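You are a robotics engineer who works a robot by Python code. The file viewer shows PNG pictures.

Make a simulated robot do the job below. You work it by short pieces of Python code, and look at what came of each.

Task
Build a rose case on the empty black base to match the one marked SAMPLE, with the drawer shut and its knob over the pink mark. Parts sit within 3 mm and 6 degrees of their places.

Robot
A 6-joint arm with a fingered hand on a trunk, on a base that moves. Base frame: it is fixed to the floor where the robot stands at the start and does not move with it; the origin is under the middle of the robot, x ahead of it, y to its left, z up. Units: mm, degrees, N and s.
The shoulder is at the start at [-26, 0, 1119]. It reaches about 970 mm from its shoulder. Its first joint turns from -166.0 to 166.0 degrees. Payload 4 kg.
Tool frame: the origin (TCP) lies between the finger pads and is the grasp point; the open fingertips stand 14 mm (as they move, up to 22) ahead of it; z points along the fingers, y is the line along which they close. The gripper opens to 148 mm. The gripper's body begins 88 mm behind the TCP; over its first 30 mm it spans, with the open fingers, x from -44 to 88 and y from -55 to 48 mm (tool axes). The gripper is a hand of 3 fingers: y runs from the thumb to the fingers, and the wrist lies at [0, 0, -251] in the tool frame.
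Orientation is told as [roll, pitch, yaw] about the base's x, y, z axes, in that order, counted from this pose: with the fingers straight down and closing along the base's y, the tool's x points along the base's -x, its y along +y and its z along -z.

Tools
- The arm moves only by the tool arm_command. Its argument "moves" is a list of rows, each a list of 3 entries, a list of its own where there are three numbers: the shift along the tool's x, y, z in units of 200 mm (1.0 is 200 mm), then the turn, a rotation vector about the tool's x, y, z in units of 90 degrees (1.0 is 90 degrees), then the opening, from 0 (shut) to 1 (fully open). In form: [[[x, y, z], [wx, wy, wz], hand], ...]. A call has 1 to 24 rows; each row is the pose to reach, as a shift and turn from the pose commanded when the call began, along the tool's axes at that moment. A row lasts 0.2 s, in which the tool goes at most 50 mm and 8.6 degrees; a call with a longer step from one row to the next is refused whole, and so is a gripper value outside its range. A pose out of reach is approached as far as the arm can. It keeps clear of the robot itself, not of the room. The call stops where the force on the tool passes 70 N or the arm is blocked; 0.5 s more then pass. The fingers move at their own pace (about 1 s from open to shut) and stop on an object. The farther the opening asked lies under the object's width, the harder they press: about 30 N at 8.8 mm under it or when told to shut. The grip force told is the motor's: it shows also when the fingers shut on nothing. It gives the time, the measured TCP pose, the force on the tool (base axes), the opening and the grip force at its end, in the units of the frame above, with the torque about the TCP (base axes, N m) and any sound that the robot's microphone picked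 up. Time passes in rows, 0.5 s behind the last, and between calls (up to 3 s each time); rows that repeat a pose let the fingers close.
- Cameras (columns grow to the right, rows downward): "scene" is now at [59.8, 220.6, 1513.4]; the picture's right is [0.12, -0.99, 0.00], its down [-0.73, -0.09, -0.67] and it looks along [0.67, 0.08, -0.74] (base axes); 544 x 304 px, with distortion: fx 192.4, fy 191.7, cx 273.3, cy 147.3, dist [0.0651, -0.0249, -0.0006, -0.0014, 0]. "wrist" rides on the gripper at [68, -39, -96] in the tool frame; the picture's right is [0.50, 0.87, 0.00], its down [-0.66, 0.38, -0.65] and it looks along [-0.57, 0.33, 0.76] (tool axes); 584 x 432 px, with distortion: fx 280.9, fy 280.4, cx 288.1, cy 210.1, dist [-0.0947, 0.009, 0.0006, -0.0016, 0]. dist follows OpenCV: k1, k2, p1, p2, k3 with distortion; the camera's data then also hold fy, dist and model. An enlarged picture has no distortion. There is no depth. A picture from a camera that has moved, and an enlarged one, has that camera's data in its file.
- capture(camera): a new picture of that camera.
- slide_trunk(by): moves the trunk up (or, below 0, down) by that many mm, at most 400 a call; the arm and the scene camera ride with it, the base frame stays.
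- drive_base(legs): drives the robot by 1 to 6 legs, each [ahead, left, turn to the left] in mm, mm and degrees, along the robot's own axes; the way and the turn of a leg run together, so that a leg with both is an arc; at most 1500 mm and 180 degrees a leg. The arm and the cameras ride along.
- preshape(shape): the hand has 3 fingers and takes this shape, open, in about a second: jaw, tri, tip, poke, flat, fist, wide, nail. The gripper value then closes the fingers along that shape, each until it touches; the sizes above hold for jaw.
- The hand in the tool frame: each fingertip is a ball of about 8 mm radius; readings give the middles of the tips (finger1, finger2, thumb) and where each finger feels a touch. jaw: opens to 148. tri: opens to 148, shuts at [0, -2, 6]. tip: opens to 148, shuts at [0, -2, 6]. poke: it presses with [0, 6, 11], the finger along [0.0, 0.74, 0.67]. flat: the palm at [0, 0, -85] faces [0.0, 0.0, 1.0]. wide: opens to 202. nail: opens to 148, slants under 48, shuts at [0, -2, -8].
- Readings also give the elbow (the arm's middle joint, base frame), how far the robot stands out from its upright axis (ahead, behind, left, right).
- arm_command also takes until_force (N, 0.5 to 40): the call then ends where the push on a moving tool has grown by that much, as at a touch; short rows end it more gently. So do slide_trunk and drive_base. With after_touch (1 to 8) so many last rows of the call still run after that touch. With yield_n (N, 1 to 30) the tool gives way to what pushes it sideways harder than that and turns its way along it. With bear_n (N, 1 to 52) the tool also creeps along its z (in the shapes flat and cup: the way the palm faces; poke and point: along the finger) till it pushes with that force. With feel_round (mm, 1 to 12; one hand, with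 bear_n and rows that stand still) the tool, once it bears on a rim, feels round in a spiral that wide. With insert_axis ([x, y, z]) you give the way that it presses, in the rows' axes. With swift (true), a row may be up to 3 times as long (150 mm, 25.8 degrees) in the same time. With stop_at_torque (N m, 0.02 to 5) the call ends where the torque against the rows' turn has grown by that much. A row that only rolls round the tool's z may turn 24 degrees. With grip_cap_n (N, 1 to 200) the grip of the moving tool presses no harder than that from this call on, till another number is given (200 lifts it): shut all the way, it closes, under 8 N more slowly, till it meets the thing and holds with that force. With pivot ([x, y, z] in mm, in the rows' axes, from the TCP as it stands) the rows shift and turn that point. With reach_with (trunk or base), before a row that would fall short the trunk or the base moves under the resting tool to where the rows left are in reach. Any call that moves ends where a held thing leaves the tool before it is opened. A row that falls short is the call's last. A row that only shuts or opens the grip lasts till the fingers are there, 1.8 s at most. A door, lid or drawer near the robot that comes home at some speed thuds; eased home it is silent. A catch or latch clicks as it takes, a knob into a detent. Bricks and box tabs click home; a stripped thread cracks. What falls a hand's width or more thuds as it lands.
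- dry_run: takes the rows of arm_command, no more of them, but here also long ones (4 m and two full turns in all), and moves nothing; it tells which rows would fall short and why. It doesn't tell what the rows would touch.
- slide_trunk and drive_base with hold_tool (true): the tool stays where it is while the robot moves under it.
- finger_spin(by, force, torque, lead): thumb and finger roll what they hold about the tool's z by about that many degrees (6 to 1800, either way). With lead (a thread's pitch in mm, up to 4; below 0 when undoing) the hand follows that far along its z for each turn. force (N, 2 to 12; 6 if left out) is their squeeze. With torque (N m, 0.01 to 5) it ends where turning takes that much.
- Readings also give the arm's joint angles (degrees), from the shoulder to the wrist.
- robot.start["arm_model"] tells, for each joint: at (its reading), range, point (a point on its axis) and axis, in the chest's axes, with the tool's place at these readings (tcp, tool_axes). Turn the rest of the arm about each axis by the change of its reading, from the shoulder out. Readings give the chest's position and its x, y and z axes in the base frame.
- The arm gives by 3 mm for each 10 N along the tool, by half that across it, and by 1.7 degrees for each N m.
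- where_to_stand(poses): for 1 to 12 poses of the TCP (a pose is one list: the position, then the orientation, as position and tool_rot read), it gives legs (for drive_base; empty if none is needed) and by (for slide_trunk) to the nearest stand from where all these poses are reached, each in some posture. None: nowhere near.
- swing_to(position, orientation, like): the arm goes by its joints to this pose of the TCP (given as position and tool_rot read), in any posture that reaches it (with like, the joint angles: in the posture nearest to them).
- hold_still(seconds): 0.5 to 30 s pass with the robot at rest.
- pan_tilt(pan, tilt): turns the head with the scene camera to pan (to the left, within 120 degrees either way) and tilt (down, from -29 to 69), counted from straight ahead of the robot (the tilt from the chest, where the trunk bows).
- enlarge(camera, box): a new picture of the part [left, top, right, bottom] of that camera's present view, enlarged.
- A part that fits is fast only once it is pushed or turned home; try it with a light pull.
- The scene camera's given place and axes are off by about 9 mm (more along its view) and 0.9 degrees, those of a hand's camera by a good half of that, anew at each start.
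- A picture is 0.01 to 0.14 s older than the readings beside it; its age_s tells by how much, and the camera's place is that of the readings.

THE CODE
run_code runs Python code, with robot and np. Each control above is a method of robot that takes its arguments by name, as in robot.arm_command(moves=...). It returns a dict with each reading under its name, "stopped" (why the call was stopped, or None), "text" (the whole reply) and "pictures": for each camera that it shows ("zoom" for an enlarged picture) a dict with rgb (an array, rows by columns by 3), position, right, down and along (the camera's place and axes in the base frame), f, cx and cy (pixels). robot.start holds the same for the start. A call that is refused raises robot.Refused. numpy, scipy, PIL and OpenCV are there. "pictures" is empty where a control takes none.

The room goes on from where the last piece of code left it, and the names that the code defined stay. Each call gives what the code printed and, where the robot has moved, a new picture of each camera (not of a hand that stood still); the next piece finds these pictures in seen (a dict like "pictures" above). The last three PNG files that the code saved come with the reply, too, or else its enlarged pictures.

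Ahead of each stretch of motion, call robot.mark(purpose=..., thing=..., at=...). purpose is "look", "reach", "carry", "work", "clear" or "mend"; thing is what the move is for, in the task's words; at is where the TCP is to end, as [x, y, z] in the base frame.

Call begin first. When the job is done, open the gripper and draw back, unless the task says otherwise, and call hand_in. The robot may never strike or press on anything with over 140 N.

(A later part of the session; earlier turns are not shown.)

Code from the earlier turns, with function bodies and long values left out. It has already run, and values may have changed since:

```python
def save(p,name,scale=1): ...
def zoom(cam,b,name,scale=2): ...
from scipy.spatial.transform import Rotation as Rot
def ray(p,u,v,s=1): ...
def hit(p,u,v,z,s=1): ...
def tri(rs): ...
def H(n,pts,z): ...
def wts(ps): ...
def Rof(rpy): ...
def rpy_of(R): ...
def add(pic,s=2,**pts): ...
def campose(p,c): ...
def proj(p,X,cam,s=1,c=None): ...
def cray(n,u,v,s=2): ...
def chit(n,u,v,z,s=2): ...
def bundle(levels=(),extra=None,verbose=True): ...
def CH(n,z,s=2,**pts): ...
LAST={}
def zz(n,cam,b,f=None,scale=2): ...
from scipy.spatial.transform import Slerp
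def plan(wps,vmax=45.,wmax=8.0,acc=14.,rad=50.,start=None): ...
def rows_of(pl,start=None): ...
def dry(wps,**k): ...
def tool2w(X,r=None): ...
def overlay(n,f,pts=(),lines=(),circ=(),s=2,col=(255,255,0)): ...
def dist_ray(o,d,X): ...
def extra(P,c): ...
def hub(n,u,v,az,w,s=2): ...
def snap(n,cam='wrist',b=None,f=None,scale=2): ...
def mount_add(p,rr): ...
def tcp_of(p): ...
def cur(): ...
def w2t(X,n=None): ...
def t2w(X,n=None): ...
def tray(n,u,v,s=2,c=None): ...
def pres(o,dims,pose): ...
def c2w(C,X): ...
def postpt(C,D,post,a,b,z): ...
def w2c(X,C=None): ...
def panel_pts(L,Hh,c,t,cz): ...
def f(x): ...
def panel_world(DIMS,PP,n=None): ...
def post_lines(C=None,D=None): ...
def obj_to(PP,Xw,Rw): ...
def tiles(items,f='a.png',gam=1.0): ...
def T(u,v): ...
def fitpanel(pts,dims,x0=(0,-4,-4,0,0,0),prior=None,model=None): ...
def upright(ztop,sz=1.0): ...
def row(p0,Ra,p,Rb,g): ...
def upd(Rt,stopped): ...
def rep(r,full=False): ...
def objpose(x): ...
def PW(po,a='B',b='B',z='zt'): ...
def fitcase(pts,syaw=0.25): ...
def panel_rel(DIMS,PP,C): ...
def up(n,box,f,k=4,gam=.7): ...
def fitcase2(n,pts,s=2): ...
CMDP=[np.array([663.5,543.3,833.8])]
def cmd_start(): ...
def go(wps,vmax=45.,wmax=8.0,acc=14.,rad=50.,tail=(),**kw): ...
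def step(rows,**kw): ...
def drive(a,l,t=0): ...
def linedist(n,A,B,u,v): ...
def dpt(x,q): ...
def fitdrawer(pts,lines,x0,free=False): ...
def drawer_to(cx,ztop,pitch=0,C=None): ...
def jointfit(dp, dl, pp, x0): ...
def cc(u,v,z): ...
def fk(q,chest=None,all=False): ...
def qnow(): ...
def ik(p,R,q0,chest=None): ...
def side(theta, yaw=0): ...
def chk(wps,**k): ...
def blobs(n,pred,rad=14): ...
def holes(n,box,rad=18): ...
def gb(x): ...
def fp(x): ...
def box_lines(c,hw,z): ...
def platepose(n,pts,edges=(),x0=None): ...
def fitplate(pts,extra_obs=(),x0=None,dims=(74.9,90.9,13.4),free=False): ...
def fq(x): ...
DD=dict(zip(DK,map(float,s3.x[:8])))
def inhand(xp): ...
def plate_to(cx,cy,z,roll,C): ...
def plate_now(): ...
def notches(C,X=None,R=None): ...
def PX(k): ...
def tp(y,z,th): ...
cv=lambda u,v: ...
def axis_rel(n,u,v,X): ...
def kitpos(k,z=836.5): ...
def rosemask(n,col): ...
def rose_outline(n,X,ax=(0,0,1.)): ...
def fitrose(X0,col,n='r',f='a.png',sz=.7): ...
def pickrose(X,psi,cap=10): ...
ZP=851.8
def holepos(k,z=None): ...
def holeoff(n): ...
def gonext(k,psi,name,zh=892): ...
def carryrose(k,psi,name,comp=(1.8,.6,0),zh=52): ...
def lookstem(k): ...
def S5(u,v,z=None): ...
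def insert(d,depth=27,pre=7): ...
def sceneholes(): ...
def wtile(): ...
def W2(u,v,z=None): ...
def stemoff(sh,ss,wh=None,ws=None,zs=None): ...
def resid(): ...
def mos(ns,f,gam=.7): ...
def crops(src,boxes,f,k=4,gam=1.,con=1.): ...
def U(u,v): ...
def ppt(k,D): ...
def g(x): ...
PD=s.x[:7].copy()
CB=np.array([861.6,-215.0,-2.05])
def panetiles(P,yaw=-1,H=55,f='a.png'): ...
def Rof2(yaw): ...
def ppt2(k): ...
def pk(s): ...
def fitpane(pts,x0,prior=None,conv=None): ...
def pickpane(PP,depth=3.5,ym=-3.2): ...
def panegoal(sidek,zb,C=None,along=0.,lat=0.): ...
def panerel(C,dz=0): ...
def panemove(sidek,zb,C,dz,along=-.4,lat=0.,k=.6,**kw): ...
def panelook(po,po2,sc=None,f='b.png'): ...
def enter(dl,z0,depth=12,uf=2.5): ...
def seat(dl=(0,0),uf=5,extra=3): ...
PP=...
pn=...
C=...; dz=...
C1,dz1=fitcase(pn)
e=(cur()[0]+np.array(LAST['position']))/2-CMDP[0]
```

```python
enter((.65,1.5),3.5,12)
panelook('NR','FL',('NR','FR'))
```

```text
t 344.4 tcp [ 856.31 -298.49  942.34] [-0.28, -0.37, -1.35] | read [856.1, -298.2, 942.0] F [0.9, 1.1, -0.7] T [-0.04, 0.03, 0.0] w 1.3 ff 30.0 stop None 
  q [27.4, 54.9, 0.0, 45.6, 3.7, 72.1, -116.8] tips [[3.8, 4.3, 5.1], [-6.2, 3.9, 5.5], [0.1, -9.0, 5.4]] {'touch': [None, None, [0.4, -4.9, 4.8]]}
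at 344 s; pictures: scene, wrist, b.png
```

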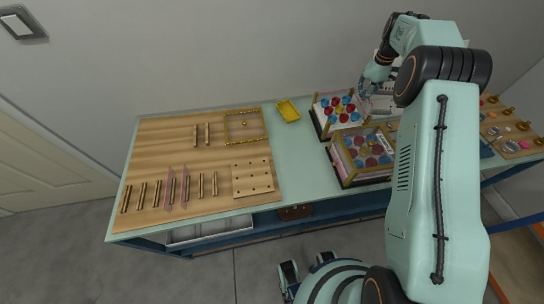

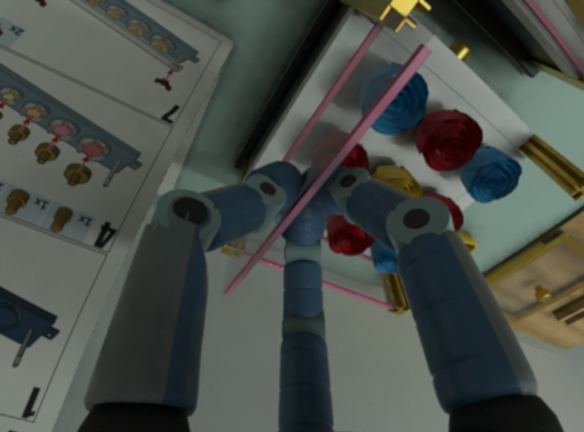

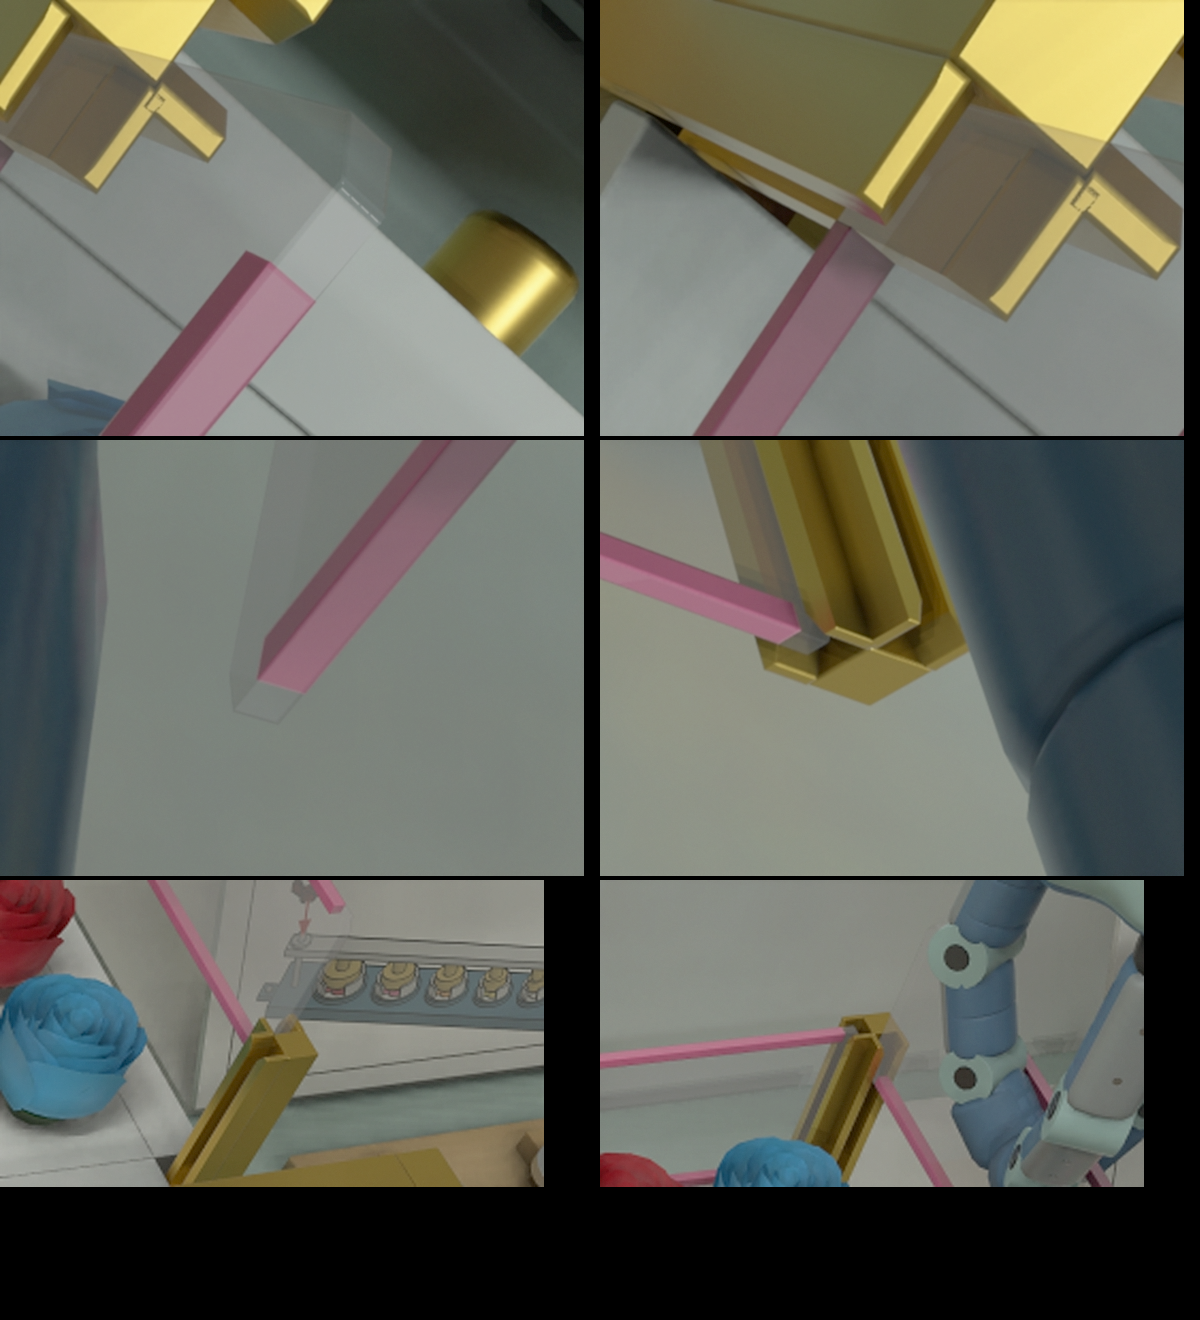

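```python
seat((.2,.2));print(cur()[0][2]-(ZP+PD[1]+PP[2]))
panelook('NR','FR',('NR','FR'))
```

```text
t 346.8 tcp [ 857.13 -298.34  900.24] [-0.33, -0.3, -1.24] | read [855.7, -297.8, 899.3] F [0.2, -0.7, 4.3] T [0.01, 0.01, 0.0] w 1.4 ff 29.6 stop None 
  q [27.2, 57.8, 0.0, 46.9, 3.8, 67.8, -116.9] tips [[3.8, 4.3, 5.1], [-6.2, 3.9, 5.5], [0.1, -9.0, 5.4]] {'touch': [None, None, [0.3, -4.2, 5.5]]}
-1.0365318074858578
at 347 s; pictures: scene, wrist, b.png
```

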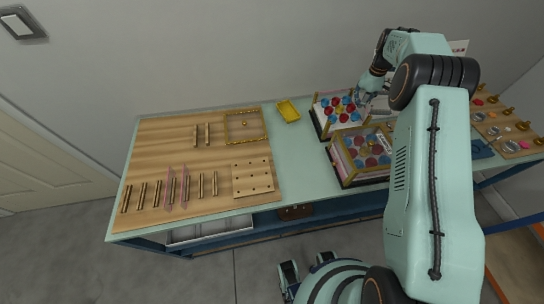

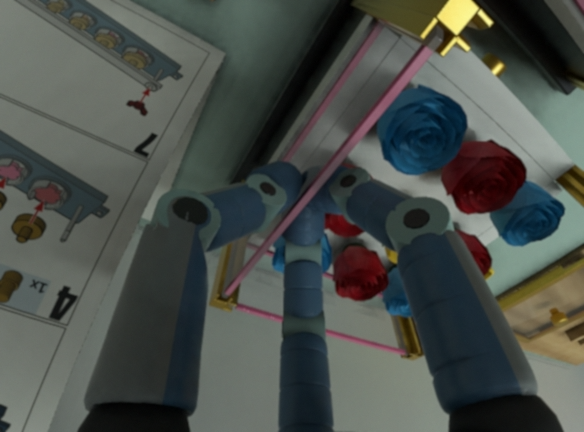

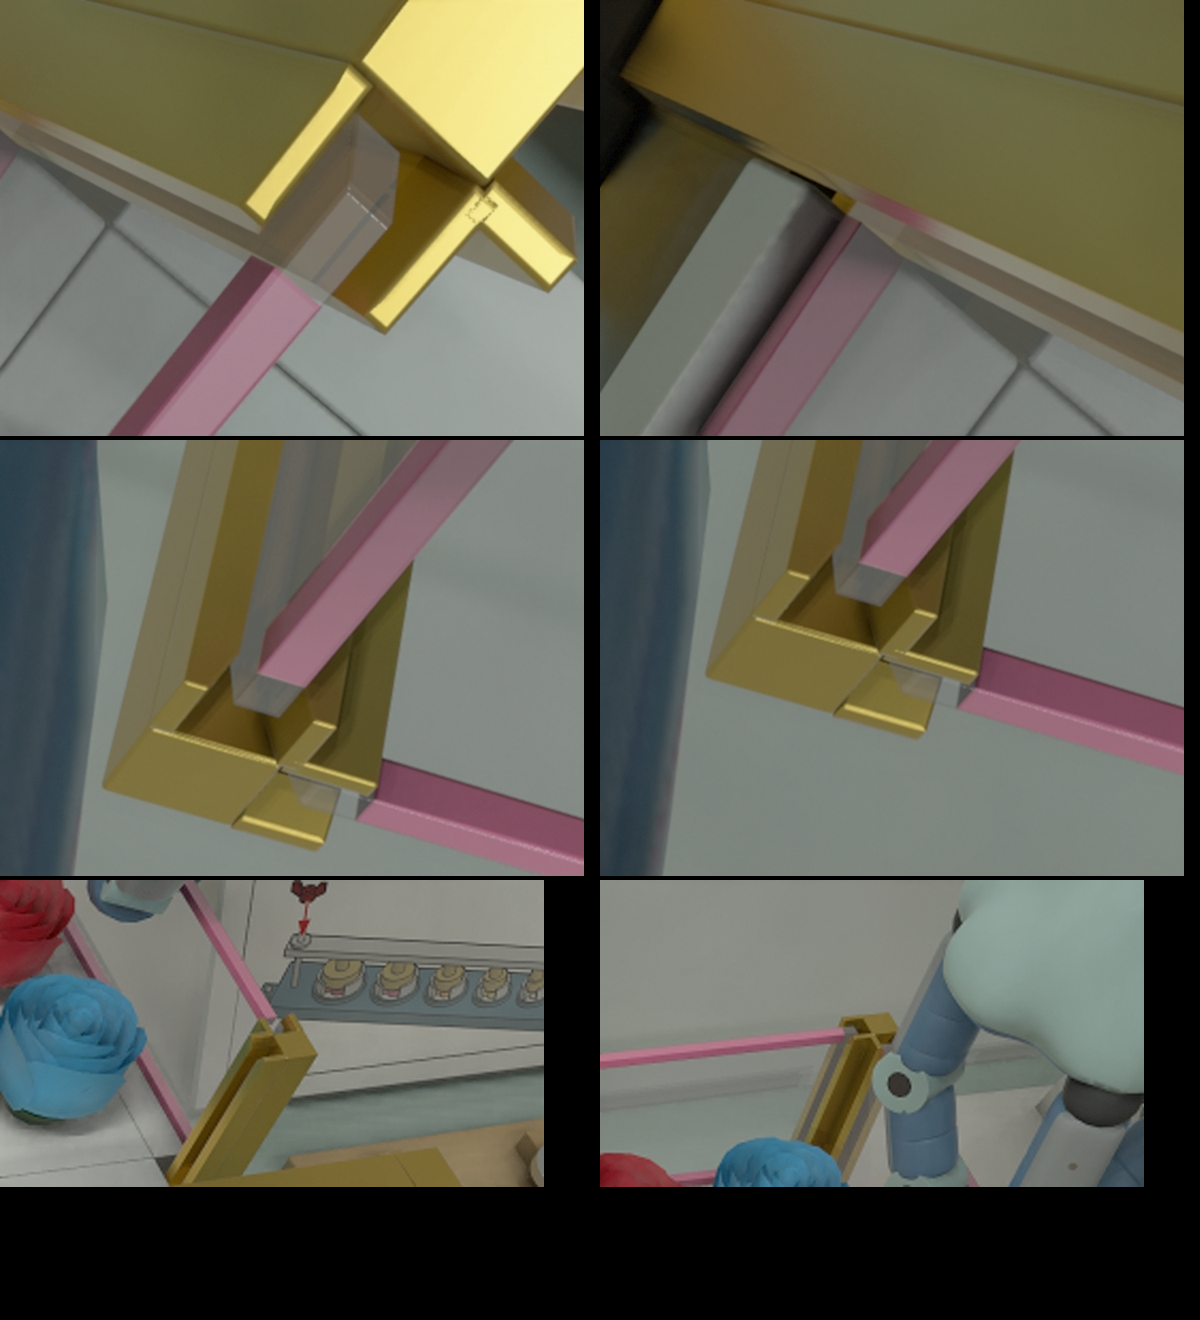

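```python
def leavepane(prev,name,yp):
    p,R0_=cur()
    robot.mark(purpose='clear',thing=prev,at=(p+[0,0,24]).round().tolist())
    step([([0,0,0],20),([0,0,6],22),([0,0,24],26)])
    robot.mark(purpose='reach',thing=name,at=[662,yp+3,839])
    p=cur()[0];R1=Rof([0,0,-.9]);Rm=Slerp([0,1],Rot.from_matrix([R0_,R1]))([.6]).as_matrix()[0]
    wps=[(p+[0,0,34],None,None),([770,110,955],Rm,30),([668,yp-22,922],R1,None),([662,yp+3,872],None,None)]
    if chk(wps,rad=40):
        go(wps,rad=40);panetiles([662,yp,842])
leavepane('clear pane (right side)','clear pane (near side)',445)
```

```text
t 348.9 tcp [ 856.93 -297.27  922.37] [-0.26, -0.38, -1.37] | read [858.1, -296.9, 921.6] F [1.0, -0.1, -0.2] T [0.0, -0.05, -0.01] w 27.2 ff 0.1 stop None 
  q [27.2, 56.4, 0.0, 46.2, 3.7, 70.0, -116.8] tips [[18.7, 10.8, 5.9], [-18.0, 9.1, 6.0], [0.1, -20.7, 5.5]] {}
21 rows; min [ -46.1    28.13   46.62   -7.49   48.06 -116.76] max [ 27.29  54.96  95.67   3.77  71.63 -38.27] end [-46.1   46.8   78.16  -7.49  49.76 -38.27] err 0.0 maxstep [ 4.87  5.57 10.58  0.87  5.14  5.42]
t 353.4 tcp [664.28 450.35 874.53] [-0.02, -0.13, -0.85] | read [664.0, 450.2, 873.7] F [-0.5, -0.6, -0.7] T [0.0, -0.01, 0.01] w 30.4 ff 0.1 stop None 
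  q [-46.1, 46.8, 0.0, 77.5, -7.5, 50.5, -38.4] tips [[18.3, 11.2, 6.2], [-19.9, 11.8, 6.2], [0.7, -23.5, 6.1]] {}
  err [2.28 2.35 2.53]
at 353 s; pictures: scene, wrist, a.png
```

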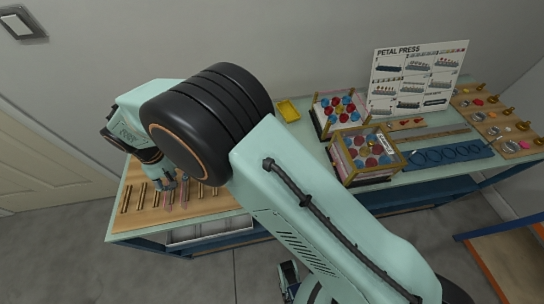

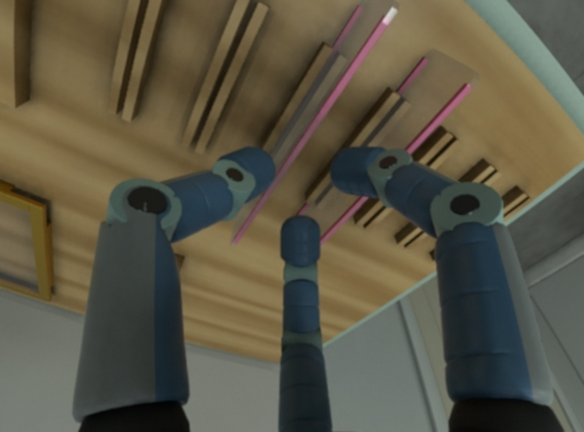

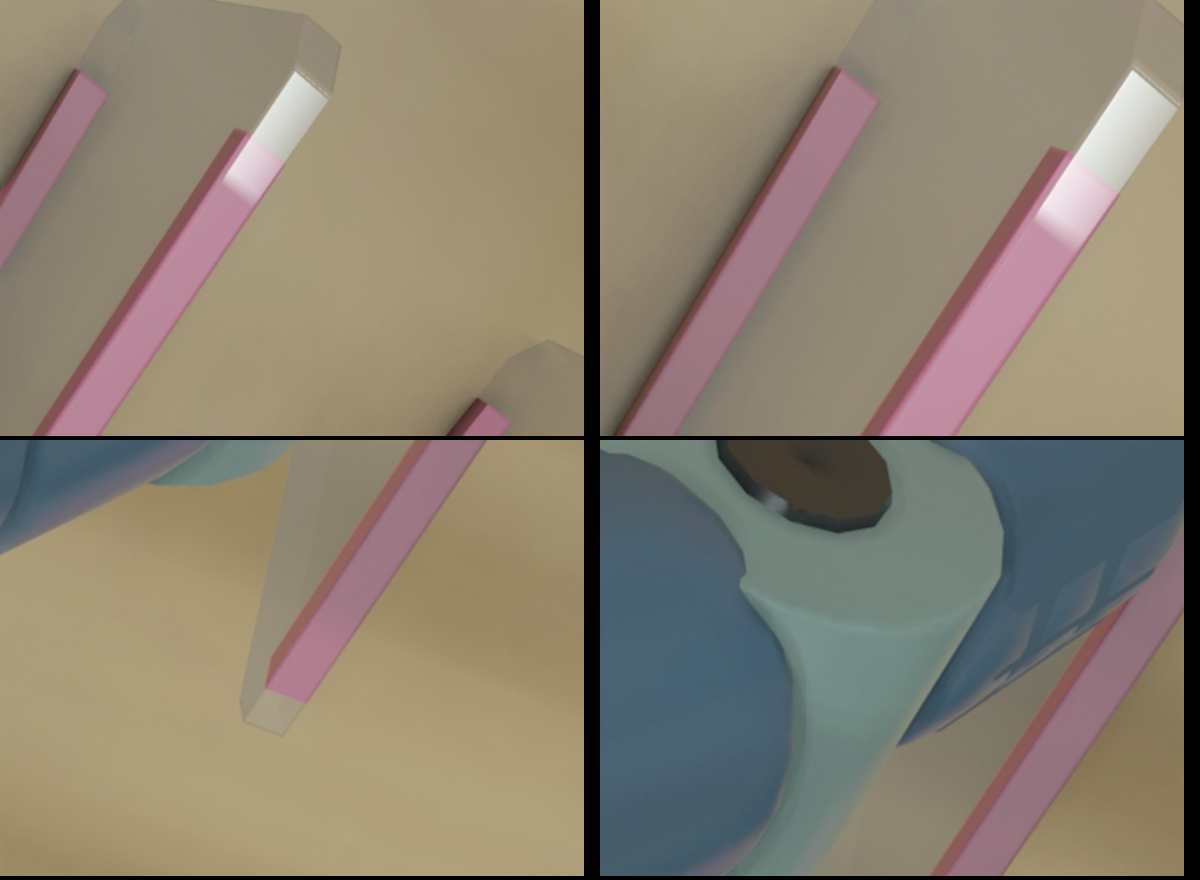

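```python
PP=fitpane({'cn-':(297,69),'cn+':(331,97),'dn-':(305,15),'dn+':(342,45),'un-':(1052,146),'tn-':(1071,152),'tn+':(1118,194),'bn-':(835,67),'vn+':(880,101),
 'tf-':(265,687),'tf+':(305,703),'cf-':(244,721),'cf+':(283,736)},[2,-5,32,0,0,0],upright(842.5,1.5))
Xw,Rw=objpose(PP);print(Xw,rpy_of(Rw))
assert np.linalg.norm(Xw-[662,445,842.5])<6
pickpane(PP,depth=3.,ym=-2.8)
panetiles(objpose(PP*0+[0,-3.2,-3.5,0,0,0])[0])
```

```text
pose [ 0.2  -5.24 32.31 -0.17  0.04  0.04] sd [0.04 0.05 0.11 0.12 0.08 0.04] rms 1.05
[664.08 445.1  842.22] [ 0.15 -0.09 -0.89]
t 355.8 tcp [664.64 447.68 840.23] [0.11, -0.04, -0.85] | read [663.3, 447.7, 839.2] F [0.3, -1.1, 0.9] T [-0.04, -0.02, -0.01] w 0.7 ff 30.0 stop None 
  q [-45.5, 49.9, 0.0, 77.9, -7.8, 46.8, -38.3] tips [[4.2, 5.0, 6.0], [-5.8, 5.5, 5.5], [-0.1, -8.1, 6.2]] {'touch': [[3.1, 1.8, 5.1], [-3.0, 2.2, 4.8], [0.3, -3.3, 5.9]]}
  err [ 0.53 -0.22  1.  ]
at 356 s; pictures: scene, wrist, a.png
```

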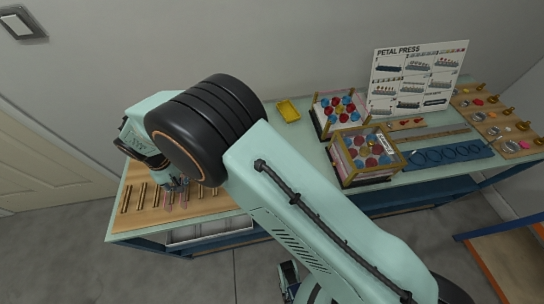

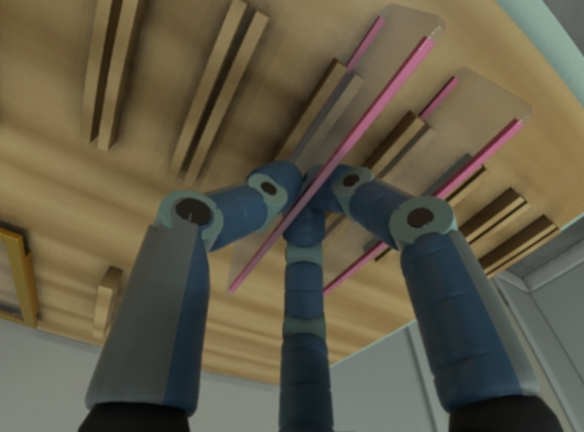

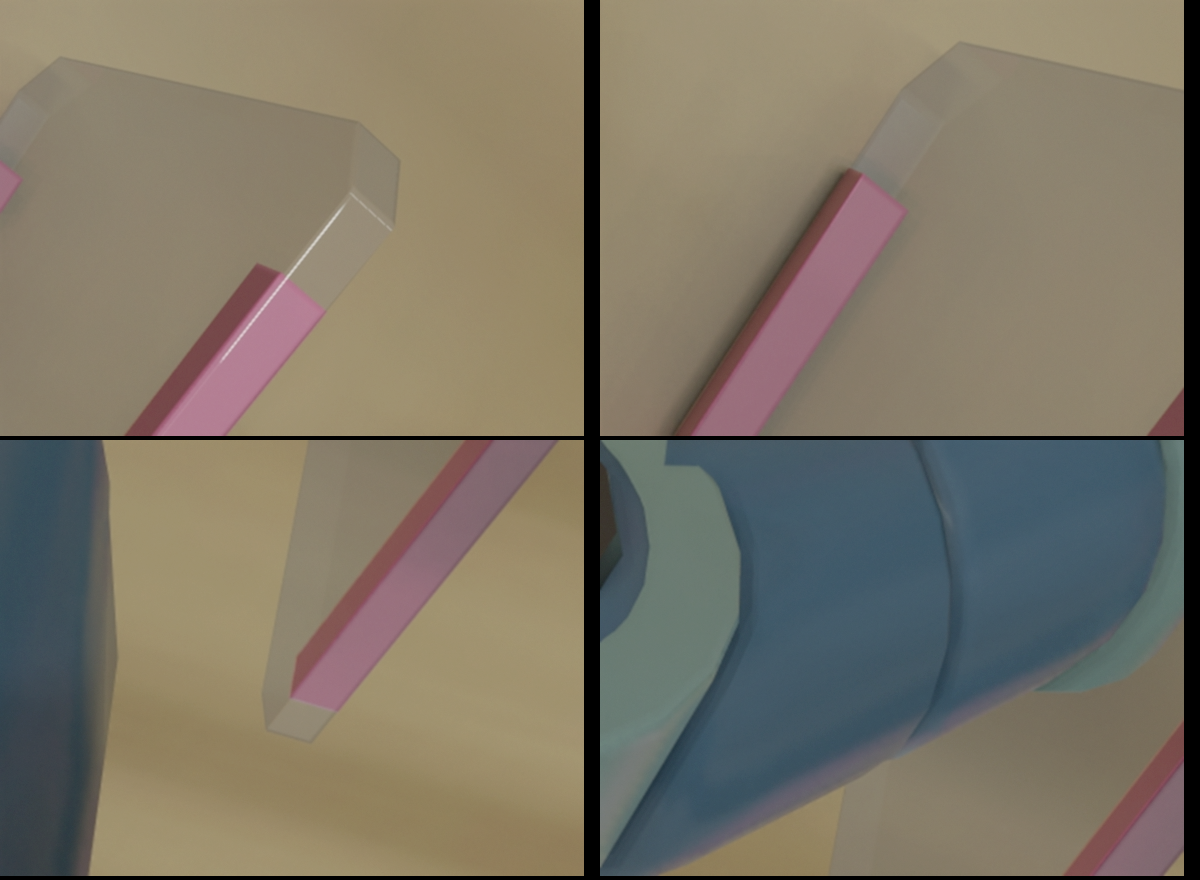

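```python
PP=fitpane({'cn-':(352,192),'cn+':(393,229),'dn-':(358,121),'dn+':(401,160),'en-':(961,42),'fn-':(903,91),'un-':(258,263),'tn-':(281,273),'tn+':(326,312),'bn-':(850,168),'vn+':(907,211),
 'tf-':(290,697),'tf+':(336,712),'cf-':(267,730),'cf+':(311,742)},[0,-3,-4,0,0,0],upright(842.5,1.5))
PP=PP+[0,0,-1,0,0,0];PP[1]=-2.3;PP[3]=0
CB=CB+[.4,-.3,0]
pg,Rg=panegoal('N',DD['zt']+6,along=-.4);print(pg,rpy_of(Rg))
p=cur()[0]
wps=[(np.r_[p[:2],918],None,None),([735,140,980],[0,0,-50],None),([pg[0]-1,pg[1]+22,984],Rg,None),(pg,None,None)]
if chk(wps,rad=32):
    robot.mark(purpose='carry',thing='clear pane (near side)',at=(pg-[0,0,62]).round().tolist())
    go(wps,rad=32)
    panelook('NL','FR',('NL','NR'))
```

```text
pose [-0.18 -1.83 -4.28  0.42  0.01  0.03] sd [0.04 0.05 0.08 0.08 0.06 0.04] rms 1.03
[ 778.45 -212.53  963.58] [ -0.    -0.01 -92.02]
20 rows; min [-45.98  21.86  77.83  -7.58  48.1  -39.12] max [ 23.46  48.65 100.46   3.79  56.81 -21.33] end [ 23.46  33.92  82.76   3.79  56.08 -23.21] err 0.0 maxstep [5.04 3.96 4.84 0.91 2.57 3.69]
t 360.2 tcp [ 778.05 -214.89  960.9 ] [-0.19, 0.14, -91.88] | read [779.4, -216.0, 960.3] F [0.4, 0.1, -0.5] T [-0.01, 0.0, 0.0] w 0.3 ff 29.3 stop None 
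  q [23.8, 34.6, 0.0, 81.9, 4.0, 56.4, -23.8] tips [[4.8, 4.9, 4.8], [-5.1, 5.2, 4.9], [-0.2, -7.5, 5.7]] {'touch': [None, None, [0.0, -3.6, 5.9]]}
  err [-0.4  -2.37 -2.68]
at 360 s; pictures: scene, wrist, b.png
```

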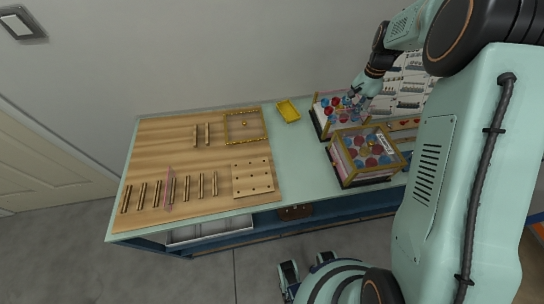

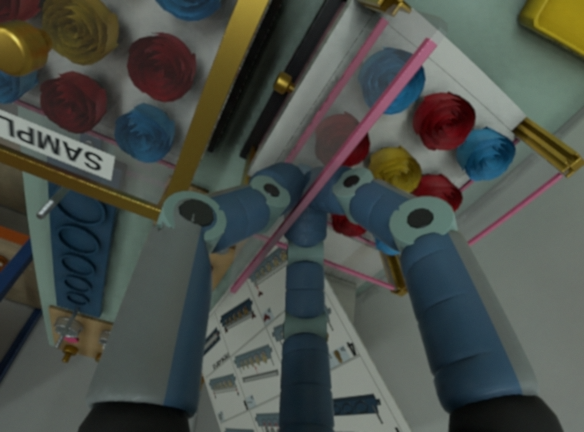

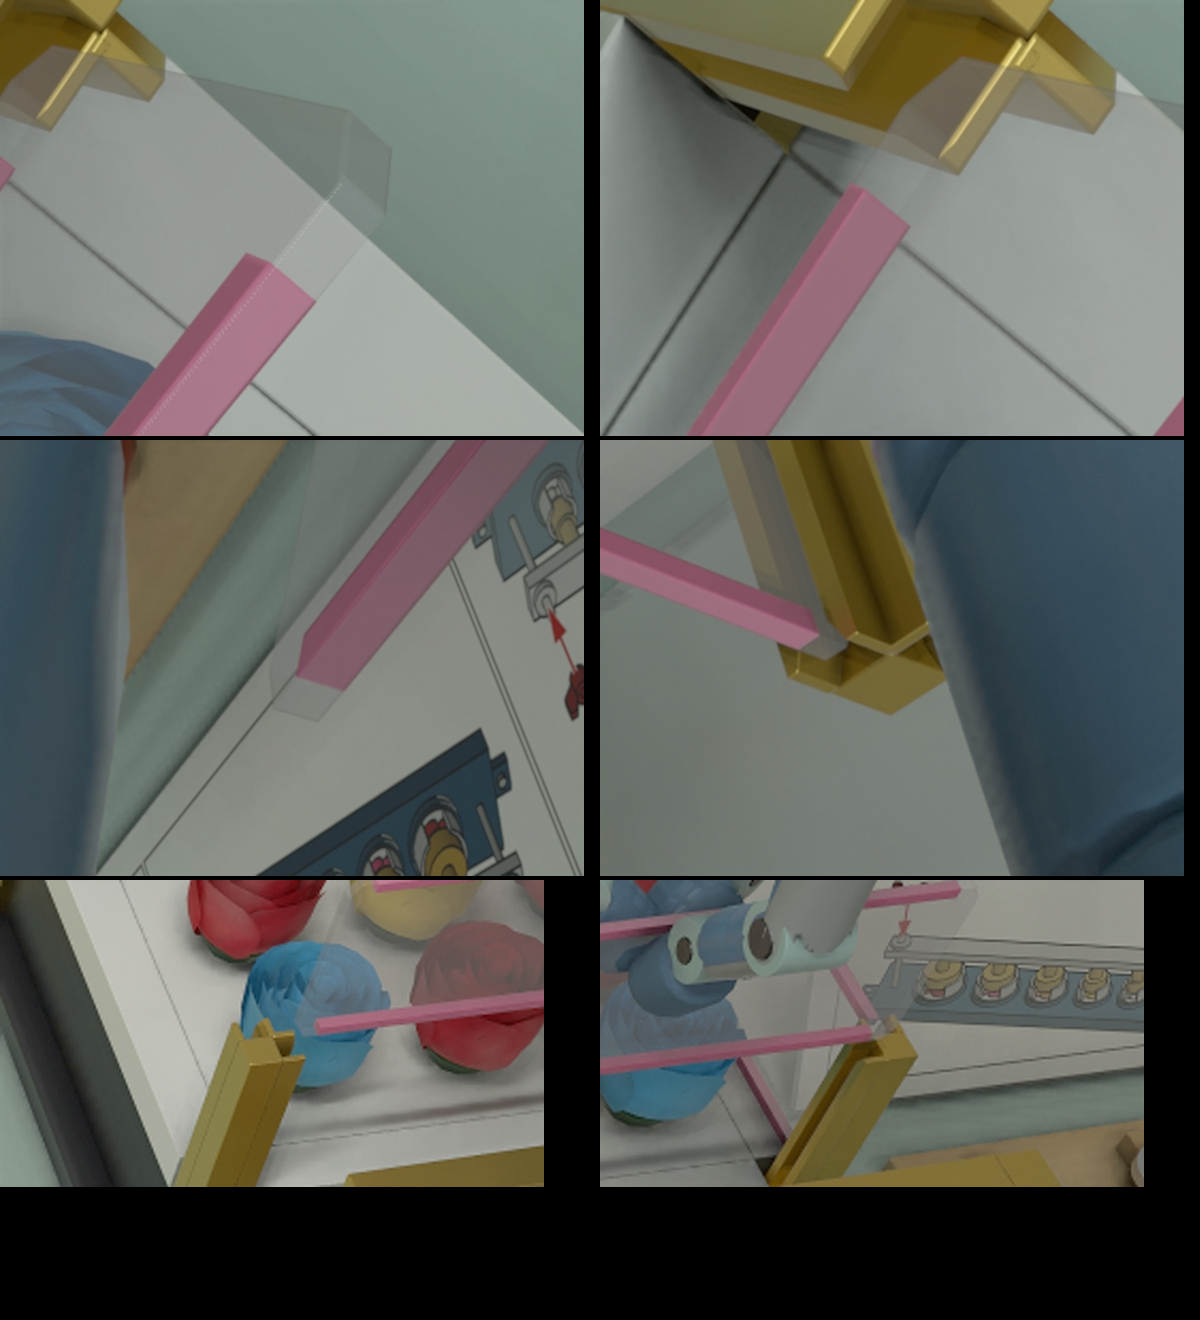

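```python
PP=fitpane({'cn-':(343,180),'dn-':(349,110),'dn+':(392,149),'un-':(248,253),'tn-':(270,262),'tn+':(316,301),'en-':(962,57),'fn-':(904,104),'bn-':(851,184),'vn-':(863,188),'vn+':(910,227),
 'tf-':(296,674),'tf+':(343,690),'uf-':(304,633),'cf-':(273,708),'cf+':(318,721)},PP)
pn={('NL','0','W','zt'):(824,64),('NL','I','W','zt'):(958,175),('NL','B','B','zt'):(1030,37),('NL','W','I','zt'):(1095,135)}
C,dz=fitcase({**pn,('FR','B','B','zt'):(891,655),('FR','0','0','zt'):(891,714),('FR','W','0','zt'):(787,677),('FR','W','I','zt'):(850,632)},syaw=1.)
Q=panerel(C,dz)
C1,dz1=fitcase(pn);Q1=panerel(C1,dz1)
crops('b.png',[(220,980,340,1100),(820,980,940,1100)],'c.png',5)
```

```text
pose [-0.18 -1.   -4.74 -0.28  0.14 -0.13] sd [0.04 0.04 0.08 0.07 0.05 0.04] rms 0.92
case off [-0.15, 0.51, 0.46, 0.0] rms 1.1
bottom near,bottom far,top near,top far (case frame, z over post tops)
 [[-85.06  79.03   2.73]
 [-84.22 -85.06   1.91]
 [-85.14  78.75  57.64]
 [-84.3  -85.34  56.83]]
case off [-0.43, 0.46, 1.53, 0.05] rms 0.78
bottom near,bottom far,top near,top far (case frame, z over post tops)
 [[-84.72  79.16   1.66]
 [-84.01 -84.94   0.84]
 [-84.8   78.88  56.57]
 [-84.09 -85.21  55.76]]
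at 360 s; pictures: c.png
```

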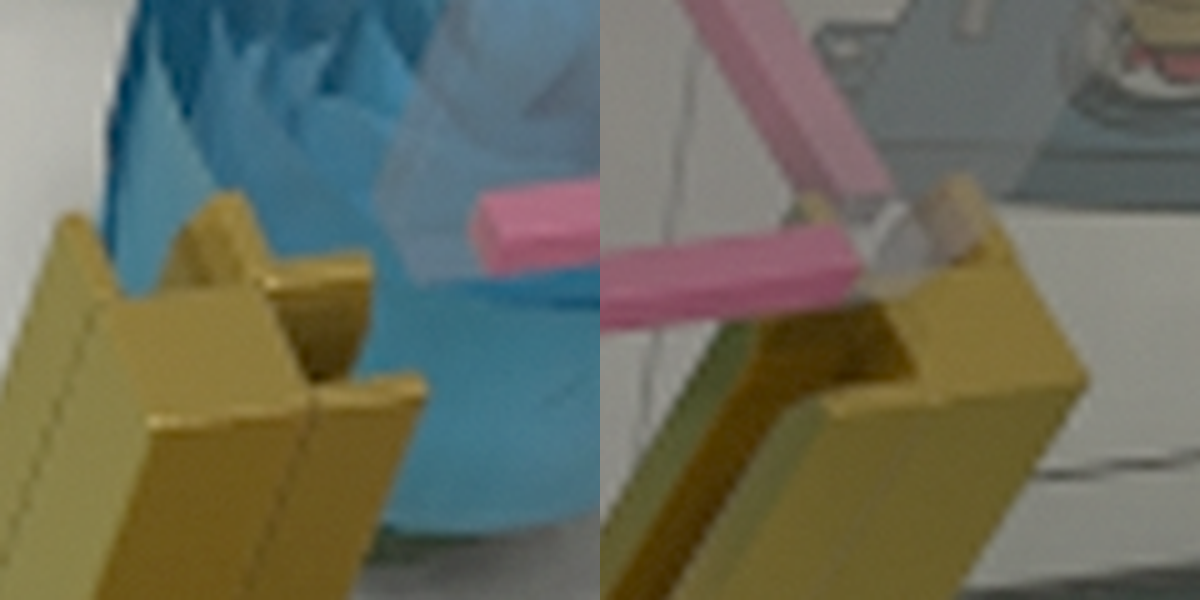

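```python
panemove('N',2.6,(C+C1)/2,(dz+dz1)/2)
panelook('NL','FR',('NL','NR'))
```

```text
d [-1.06  1.09 -0.98] w [-0.28  0.1  -0.27] e [ 0.28 -2.92 -2.98]
t 360.8 tcp [ 776.41 -211.76  960.69] [-0.15, -0.5, -92.35] | read [776.9, -213.4, 959.7] F [-0.4, 0.0, 0.2] T [-0.02, 0.0, 0.02] w 0.3 ff 30.0 stop None 
  q [23.5, 34.1, 0.0, 82.9, 3.3, 55.7, -22.6] tips [[4.8, 4.9, 4.8], [-5.1, 5.2, 4.9], [-0.2, -7.5, 5.7]] {'touch': [None, None, [0.2, -3.2, 5.4]]}
at 361 s; pictures: scene, wrist, b.png
```

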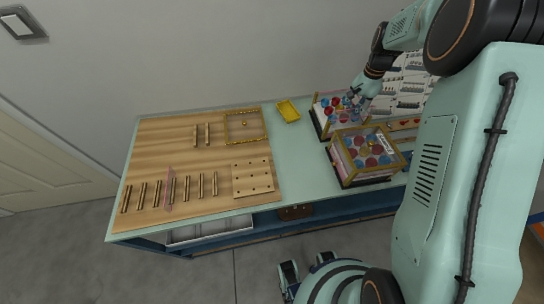

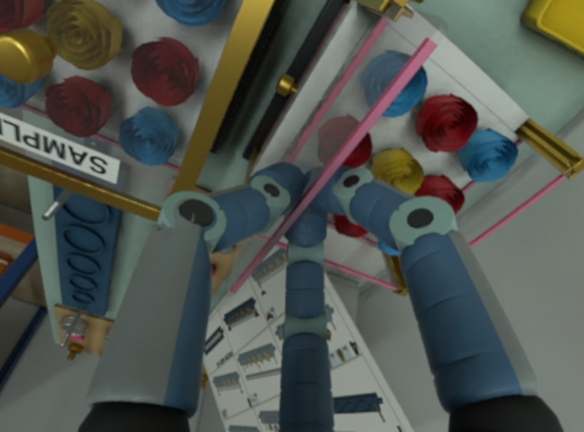

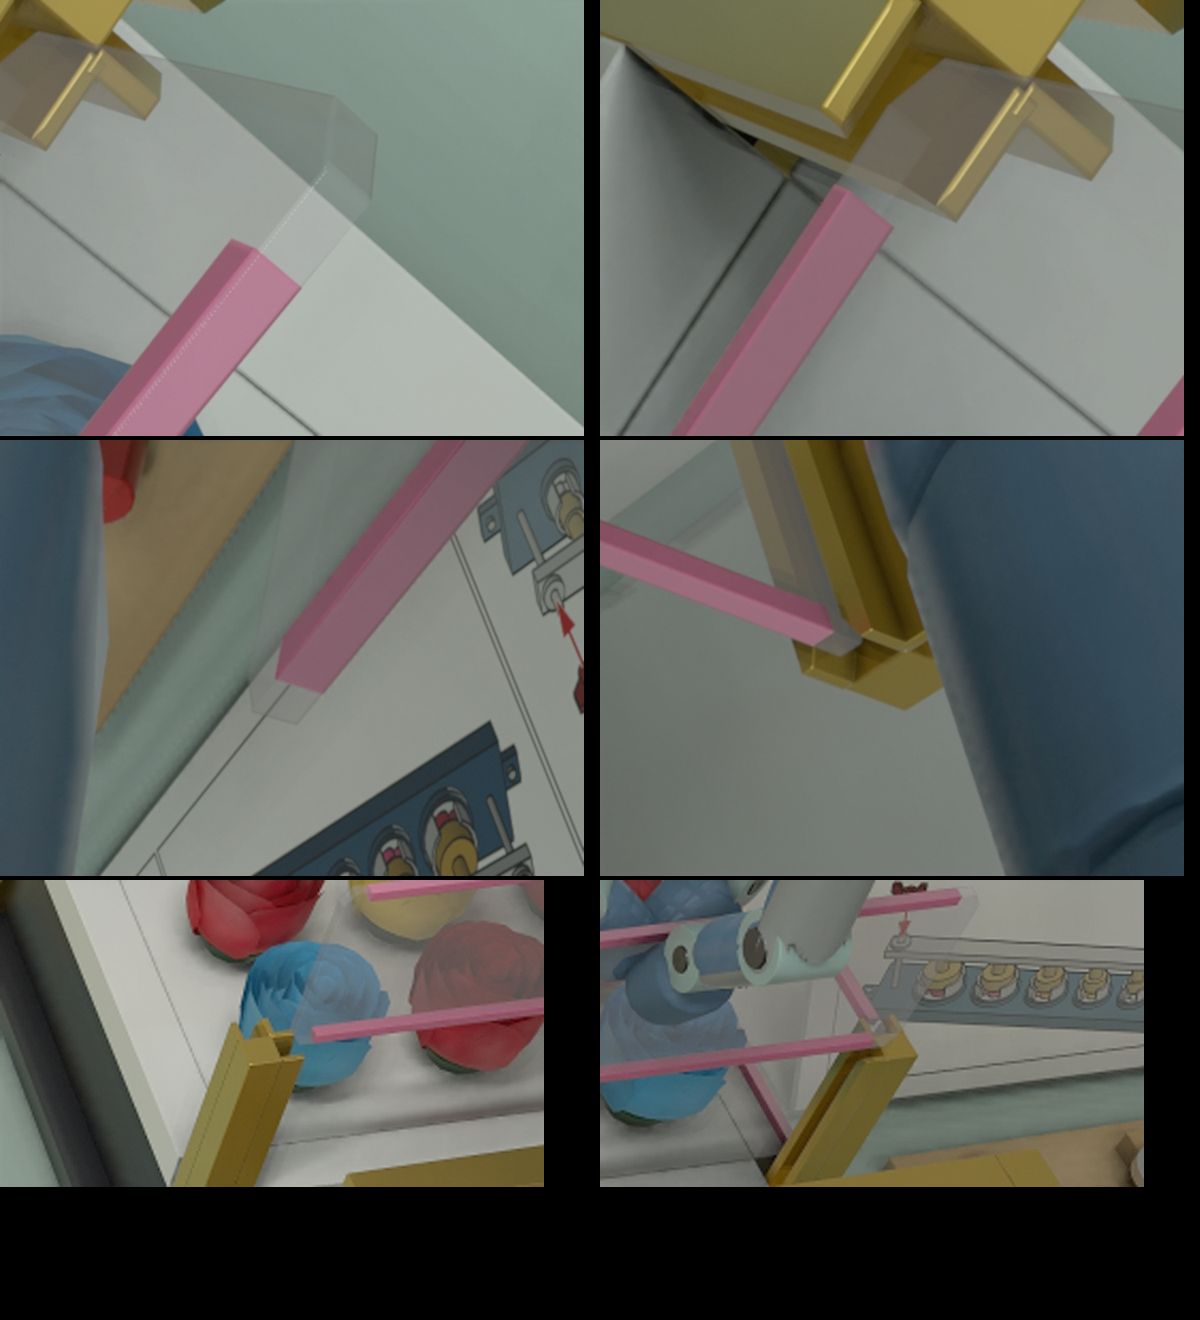

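```python
pn={('NL','0','W','zt'):(822,109),('NL','I','W','zt'):(956,223),('NL','B','B','zt'):(1026,84),('NL','W','I','zt'):(1092,181)}
PP=fitpane({'cn-':(328,166),'dn-':(334,96),'dn+':(377,135),'un-':(233,239),'tn-':(255,248),'tn+':(301,288),'en-':(945,58),'fn-':(887,105),'bn-':(834,185),'vn-':(846,189),'vn+':(893,228),
 'tf-':(275,678),'tf+':(322,693),'uf-':(283,637),'cf-':(252,711),'cf+':(297,724)},PP)
C,dz=fitcase({**pn,('FR','B','B','zt'):(905,651),('FR','0','0','zt'):(905,710),('FR','W','0','zt'):(802,673),('FR','W','I','zt'):(864,628)},syaw=1.)
Q=panerel(C,dz)
C1,dz1=fitcase(pn);Q1=panerel(C1,dz1)
e=(cur()[0]+np.array(LAST['position']))/2-CMDP[0];print(e)
crops('b.png',[(220,980,340,1100),(820,980,940,1100)],'c.png',5)
```

```text
pose [-0.22 -1.04 -4.81 -0.29  0.17 -0.16] sd [0.04 0.04 0.08 0.07 0.05 0.04] rms 0.88
case off [0.57, 1.83, 0.53, 0.02] rms 1.23
bottom near,bottom far,top near,top far (case frame, z over post tops)
 [[-86.82  80.22   1.64]
 [-87.3  -83.87   2.58]
 [-86.95  80.54  56.56]
 [-87.42 -83.55  57.5 ]]
case off [-0.35, 1.37, 2.38, -0.19] rms 0.96
bottom near,bottom far,top near,top far (case frame, z over post tops)
 [[-86.21  80.39  -0.21]
 [-86.09 -83.7    0.73]
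 [-86.34  80.71  54.7 ]
 [-86.22 -83.38  55.64]]
[-0.61 -0.39 -1.56]
at 361 s; pictures: c.png
```

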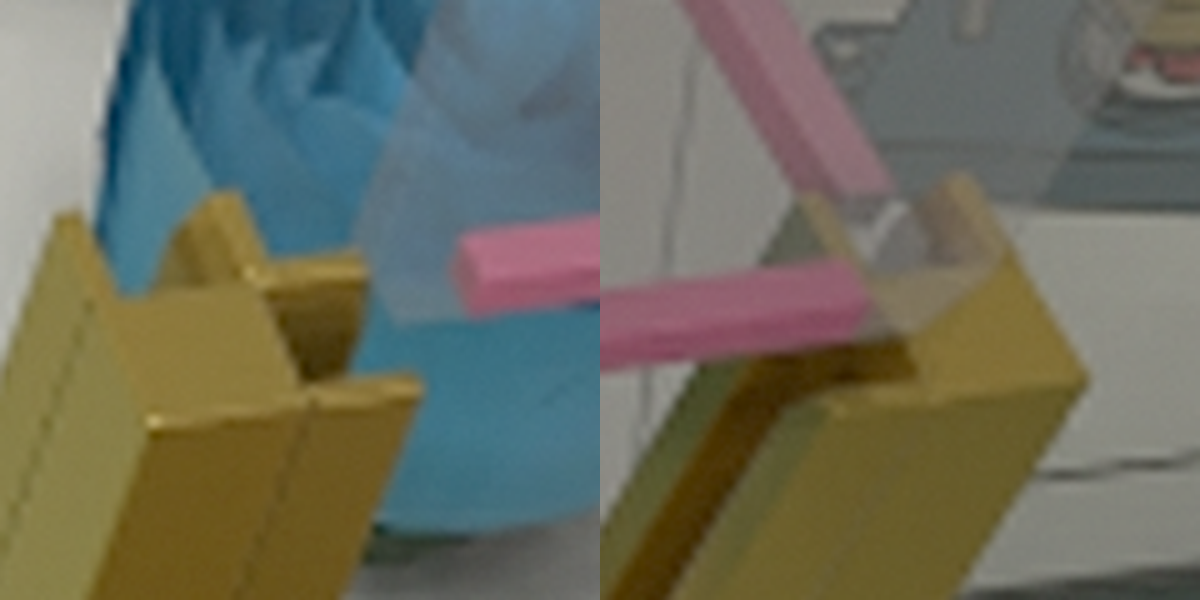

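```python
for nm,uv,po,k,puv in (('left',(471,317),'NL',('0','0'),(150,432)),('right',(855,338),'NR',('0','0'),(1088,382))):
    a=chit(*T(*U(*puv)),DD['zt'])-postpt(CB,DD,po,*k,'zt')
    for z in (1,2,3,4): print(nm,z,w2c(chit(*T(*U(*uv)),DD['zt']+z)-a,CB)+[1.58,0,0])
```

```text
left 1 [[-84.92  72.01 908.95]]
left 2 [[-85.73  72.58 909.95]]
left 3 [[-86.54  73.14 910.95]]
left 4 [[-87.35  73.71 911.95]]
right 1 [[-84.85 -78.86 908.95]]
right 2 [[-85.66 -78.03 909.95]]
right 3 [[-86.47 -77.19 910.95]]
right 4 [[-87.28 -76.36 911.95]]
at 361 s; pictures: none, as the robot has not moved
```

```python
enter((.7,1.45),2.,12)
panelook('NL','FR',('NL','NR'))
```

```text
t 362.6 tcp [ 778.36 -211.57  944.18] [-0.11, -0.47, -92.28] | read [777.3, -211.4, 942.4] F [0.6, 0.4, -0.8] T [-0.01, -0.04, 0.01] w 0.3 ff 30.1 stop None 
  q [23.2, 35.5, 0.0, 83.5, 3.4, 53.8, -22.5] tips [[4.8, 4.9, 4.8], [-5.1, 5.2, 4.9], [-0.2, -7.5, 5.7]] {'touch': [None, None, [0.0, -2.8, 5.5]]}
at 363 s; pictures: scene, wrist, b.png
```

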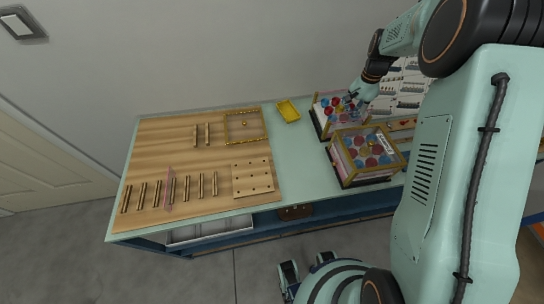

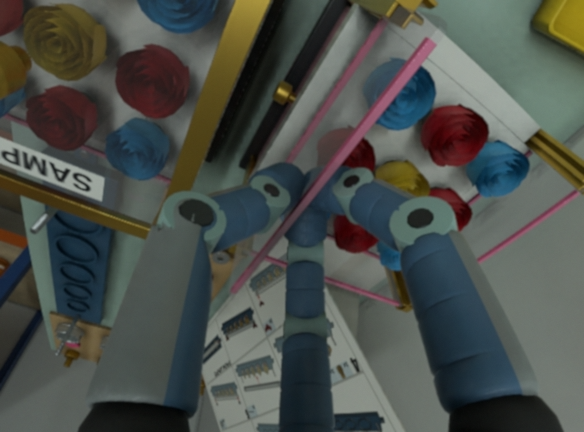

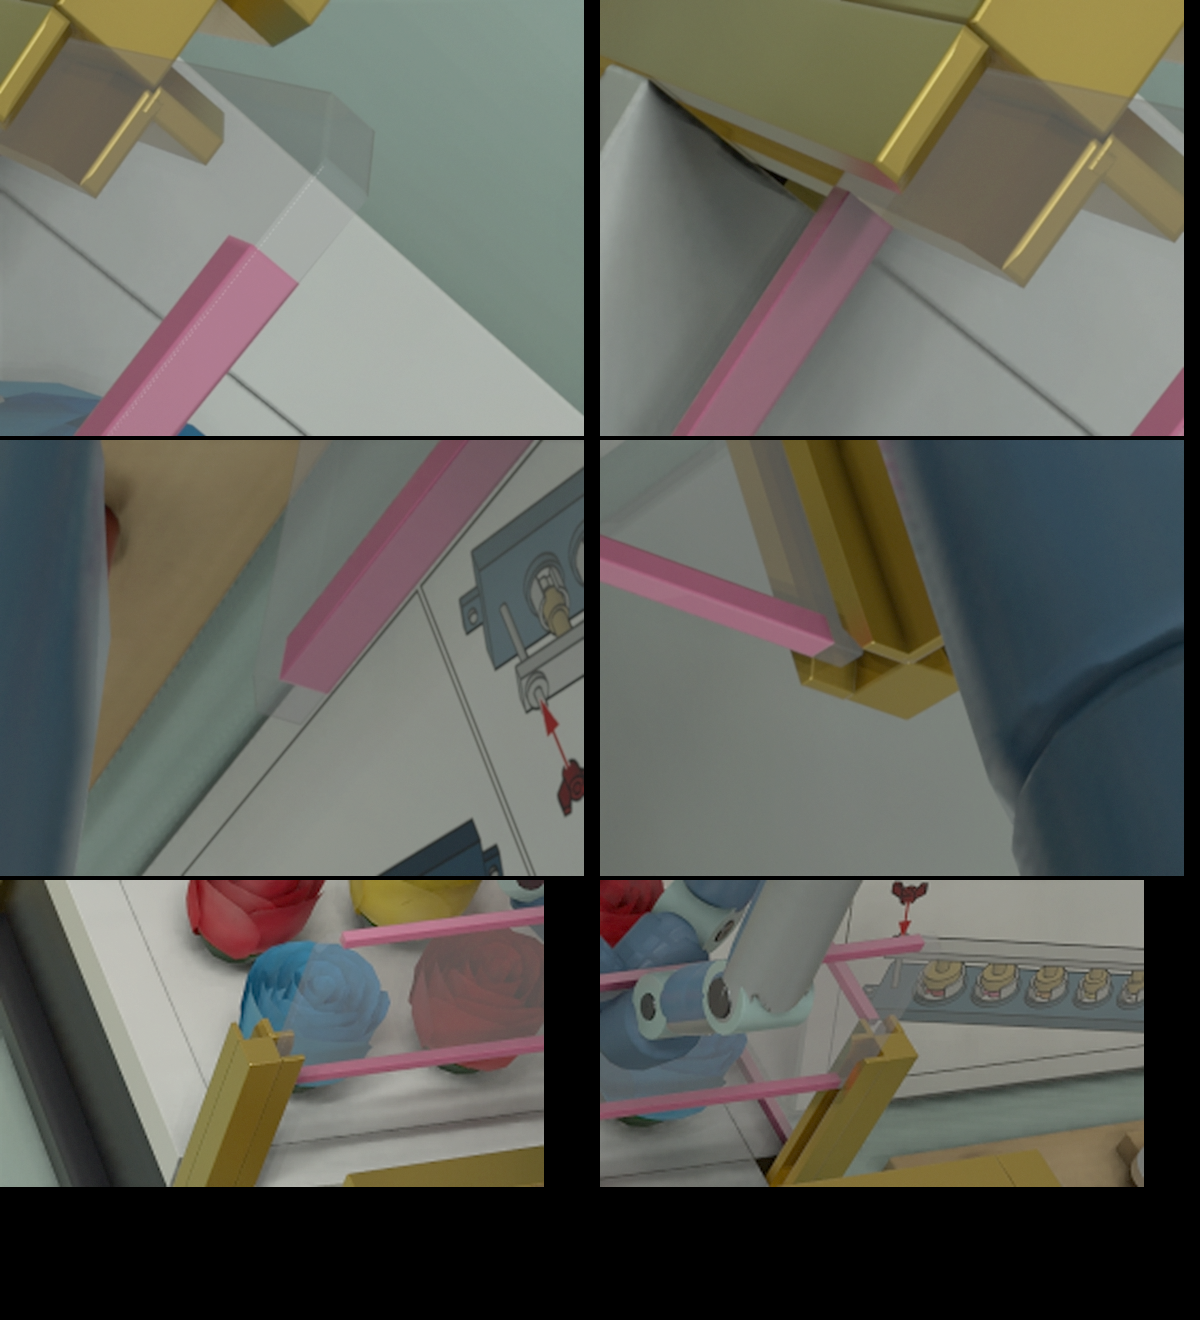

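```python
snap('w60','wrist',None,'c.png',2)
for uv in ((540,2),(392,380)): print(chit('w60',*uv,911.6))
seat((0,0));print(cur()[0][2]-(ZP+PD[1]+PP[2]))
panelook('NL','NR',('NL','NR'))
```

```text
[ 732.76 -153.25  911.6 ]
[ 733.95 -255.01  911.6 ]
t 365.8 tcp [ 778.22 -210.19  900.99] [-0.17, -0.34, -92.33] | read [777.5, -211.4, 899.7] F [-0.6, -0.8, 0.9] T [0.02, -0.02, -0.06] w 0.3 ff 29.9 stop stopped in row 11: the force on the tool changed by as much as was asked; the commanded pose now lies on the row's line, as far along as the tool got 
  q [22.9, 39.2, 0.0, 84.5, 3.5, 49.1, -22.6] tips [[4.8, 4.9, 4.8], [-5.1, 5.2, 4.9], [-0.2, -7.5, 5.7]] {'touch': [None, None, [0.0, -3.2, 6.2]]}
-0.9135092588737734
at 366 s; pictures: scene, wrist, c.png, b.png
```

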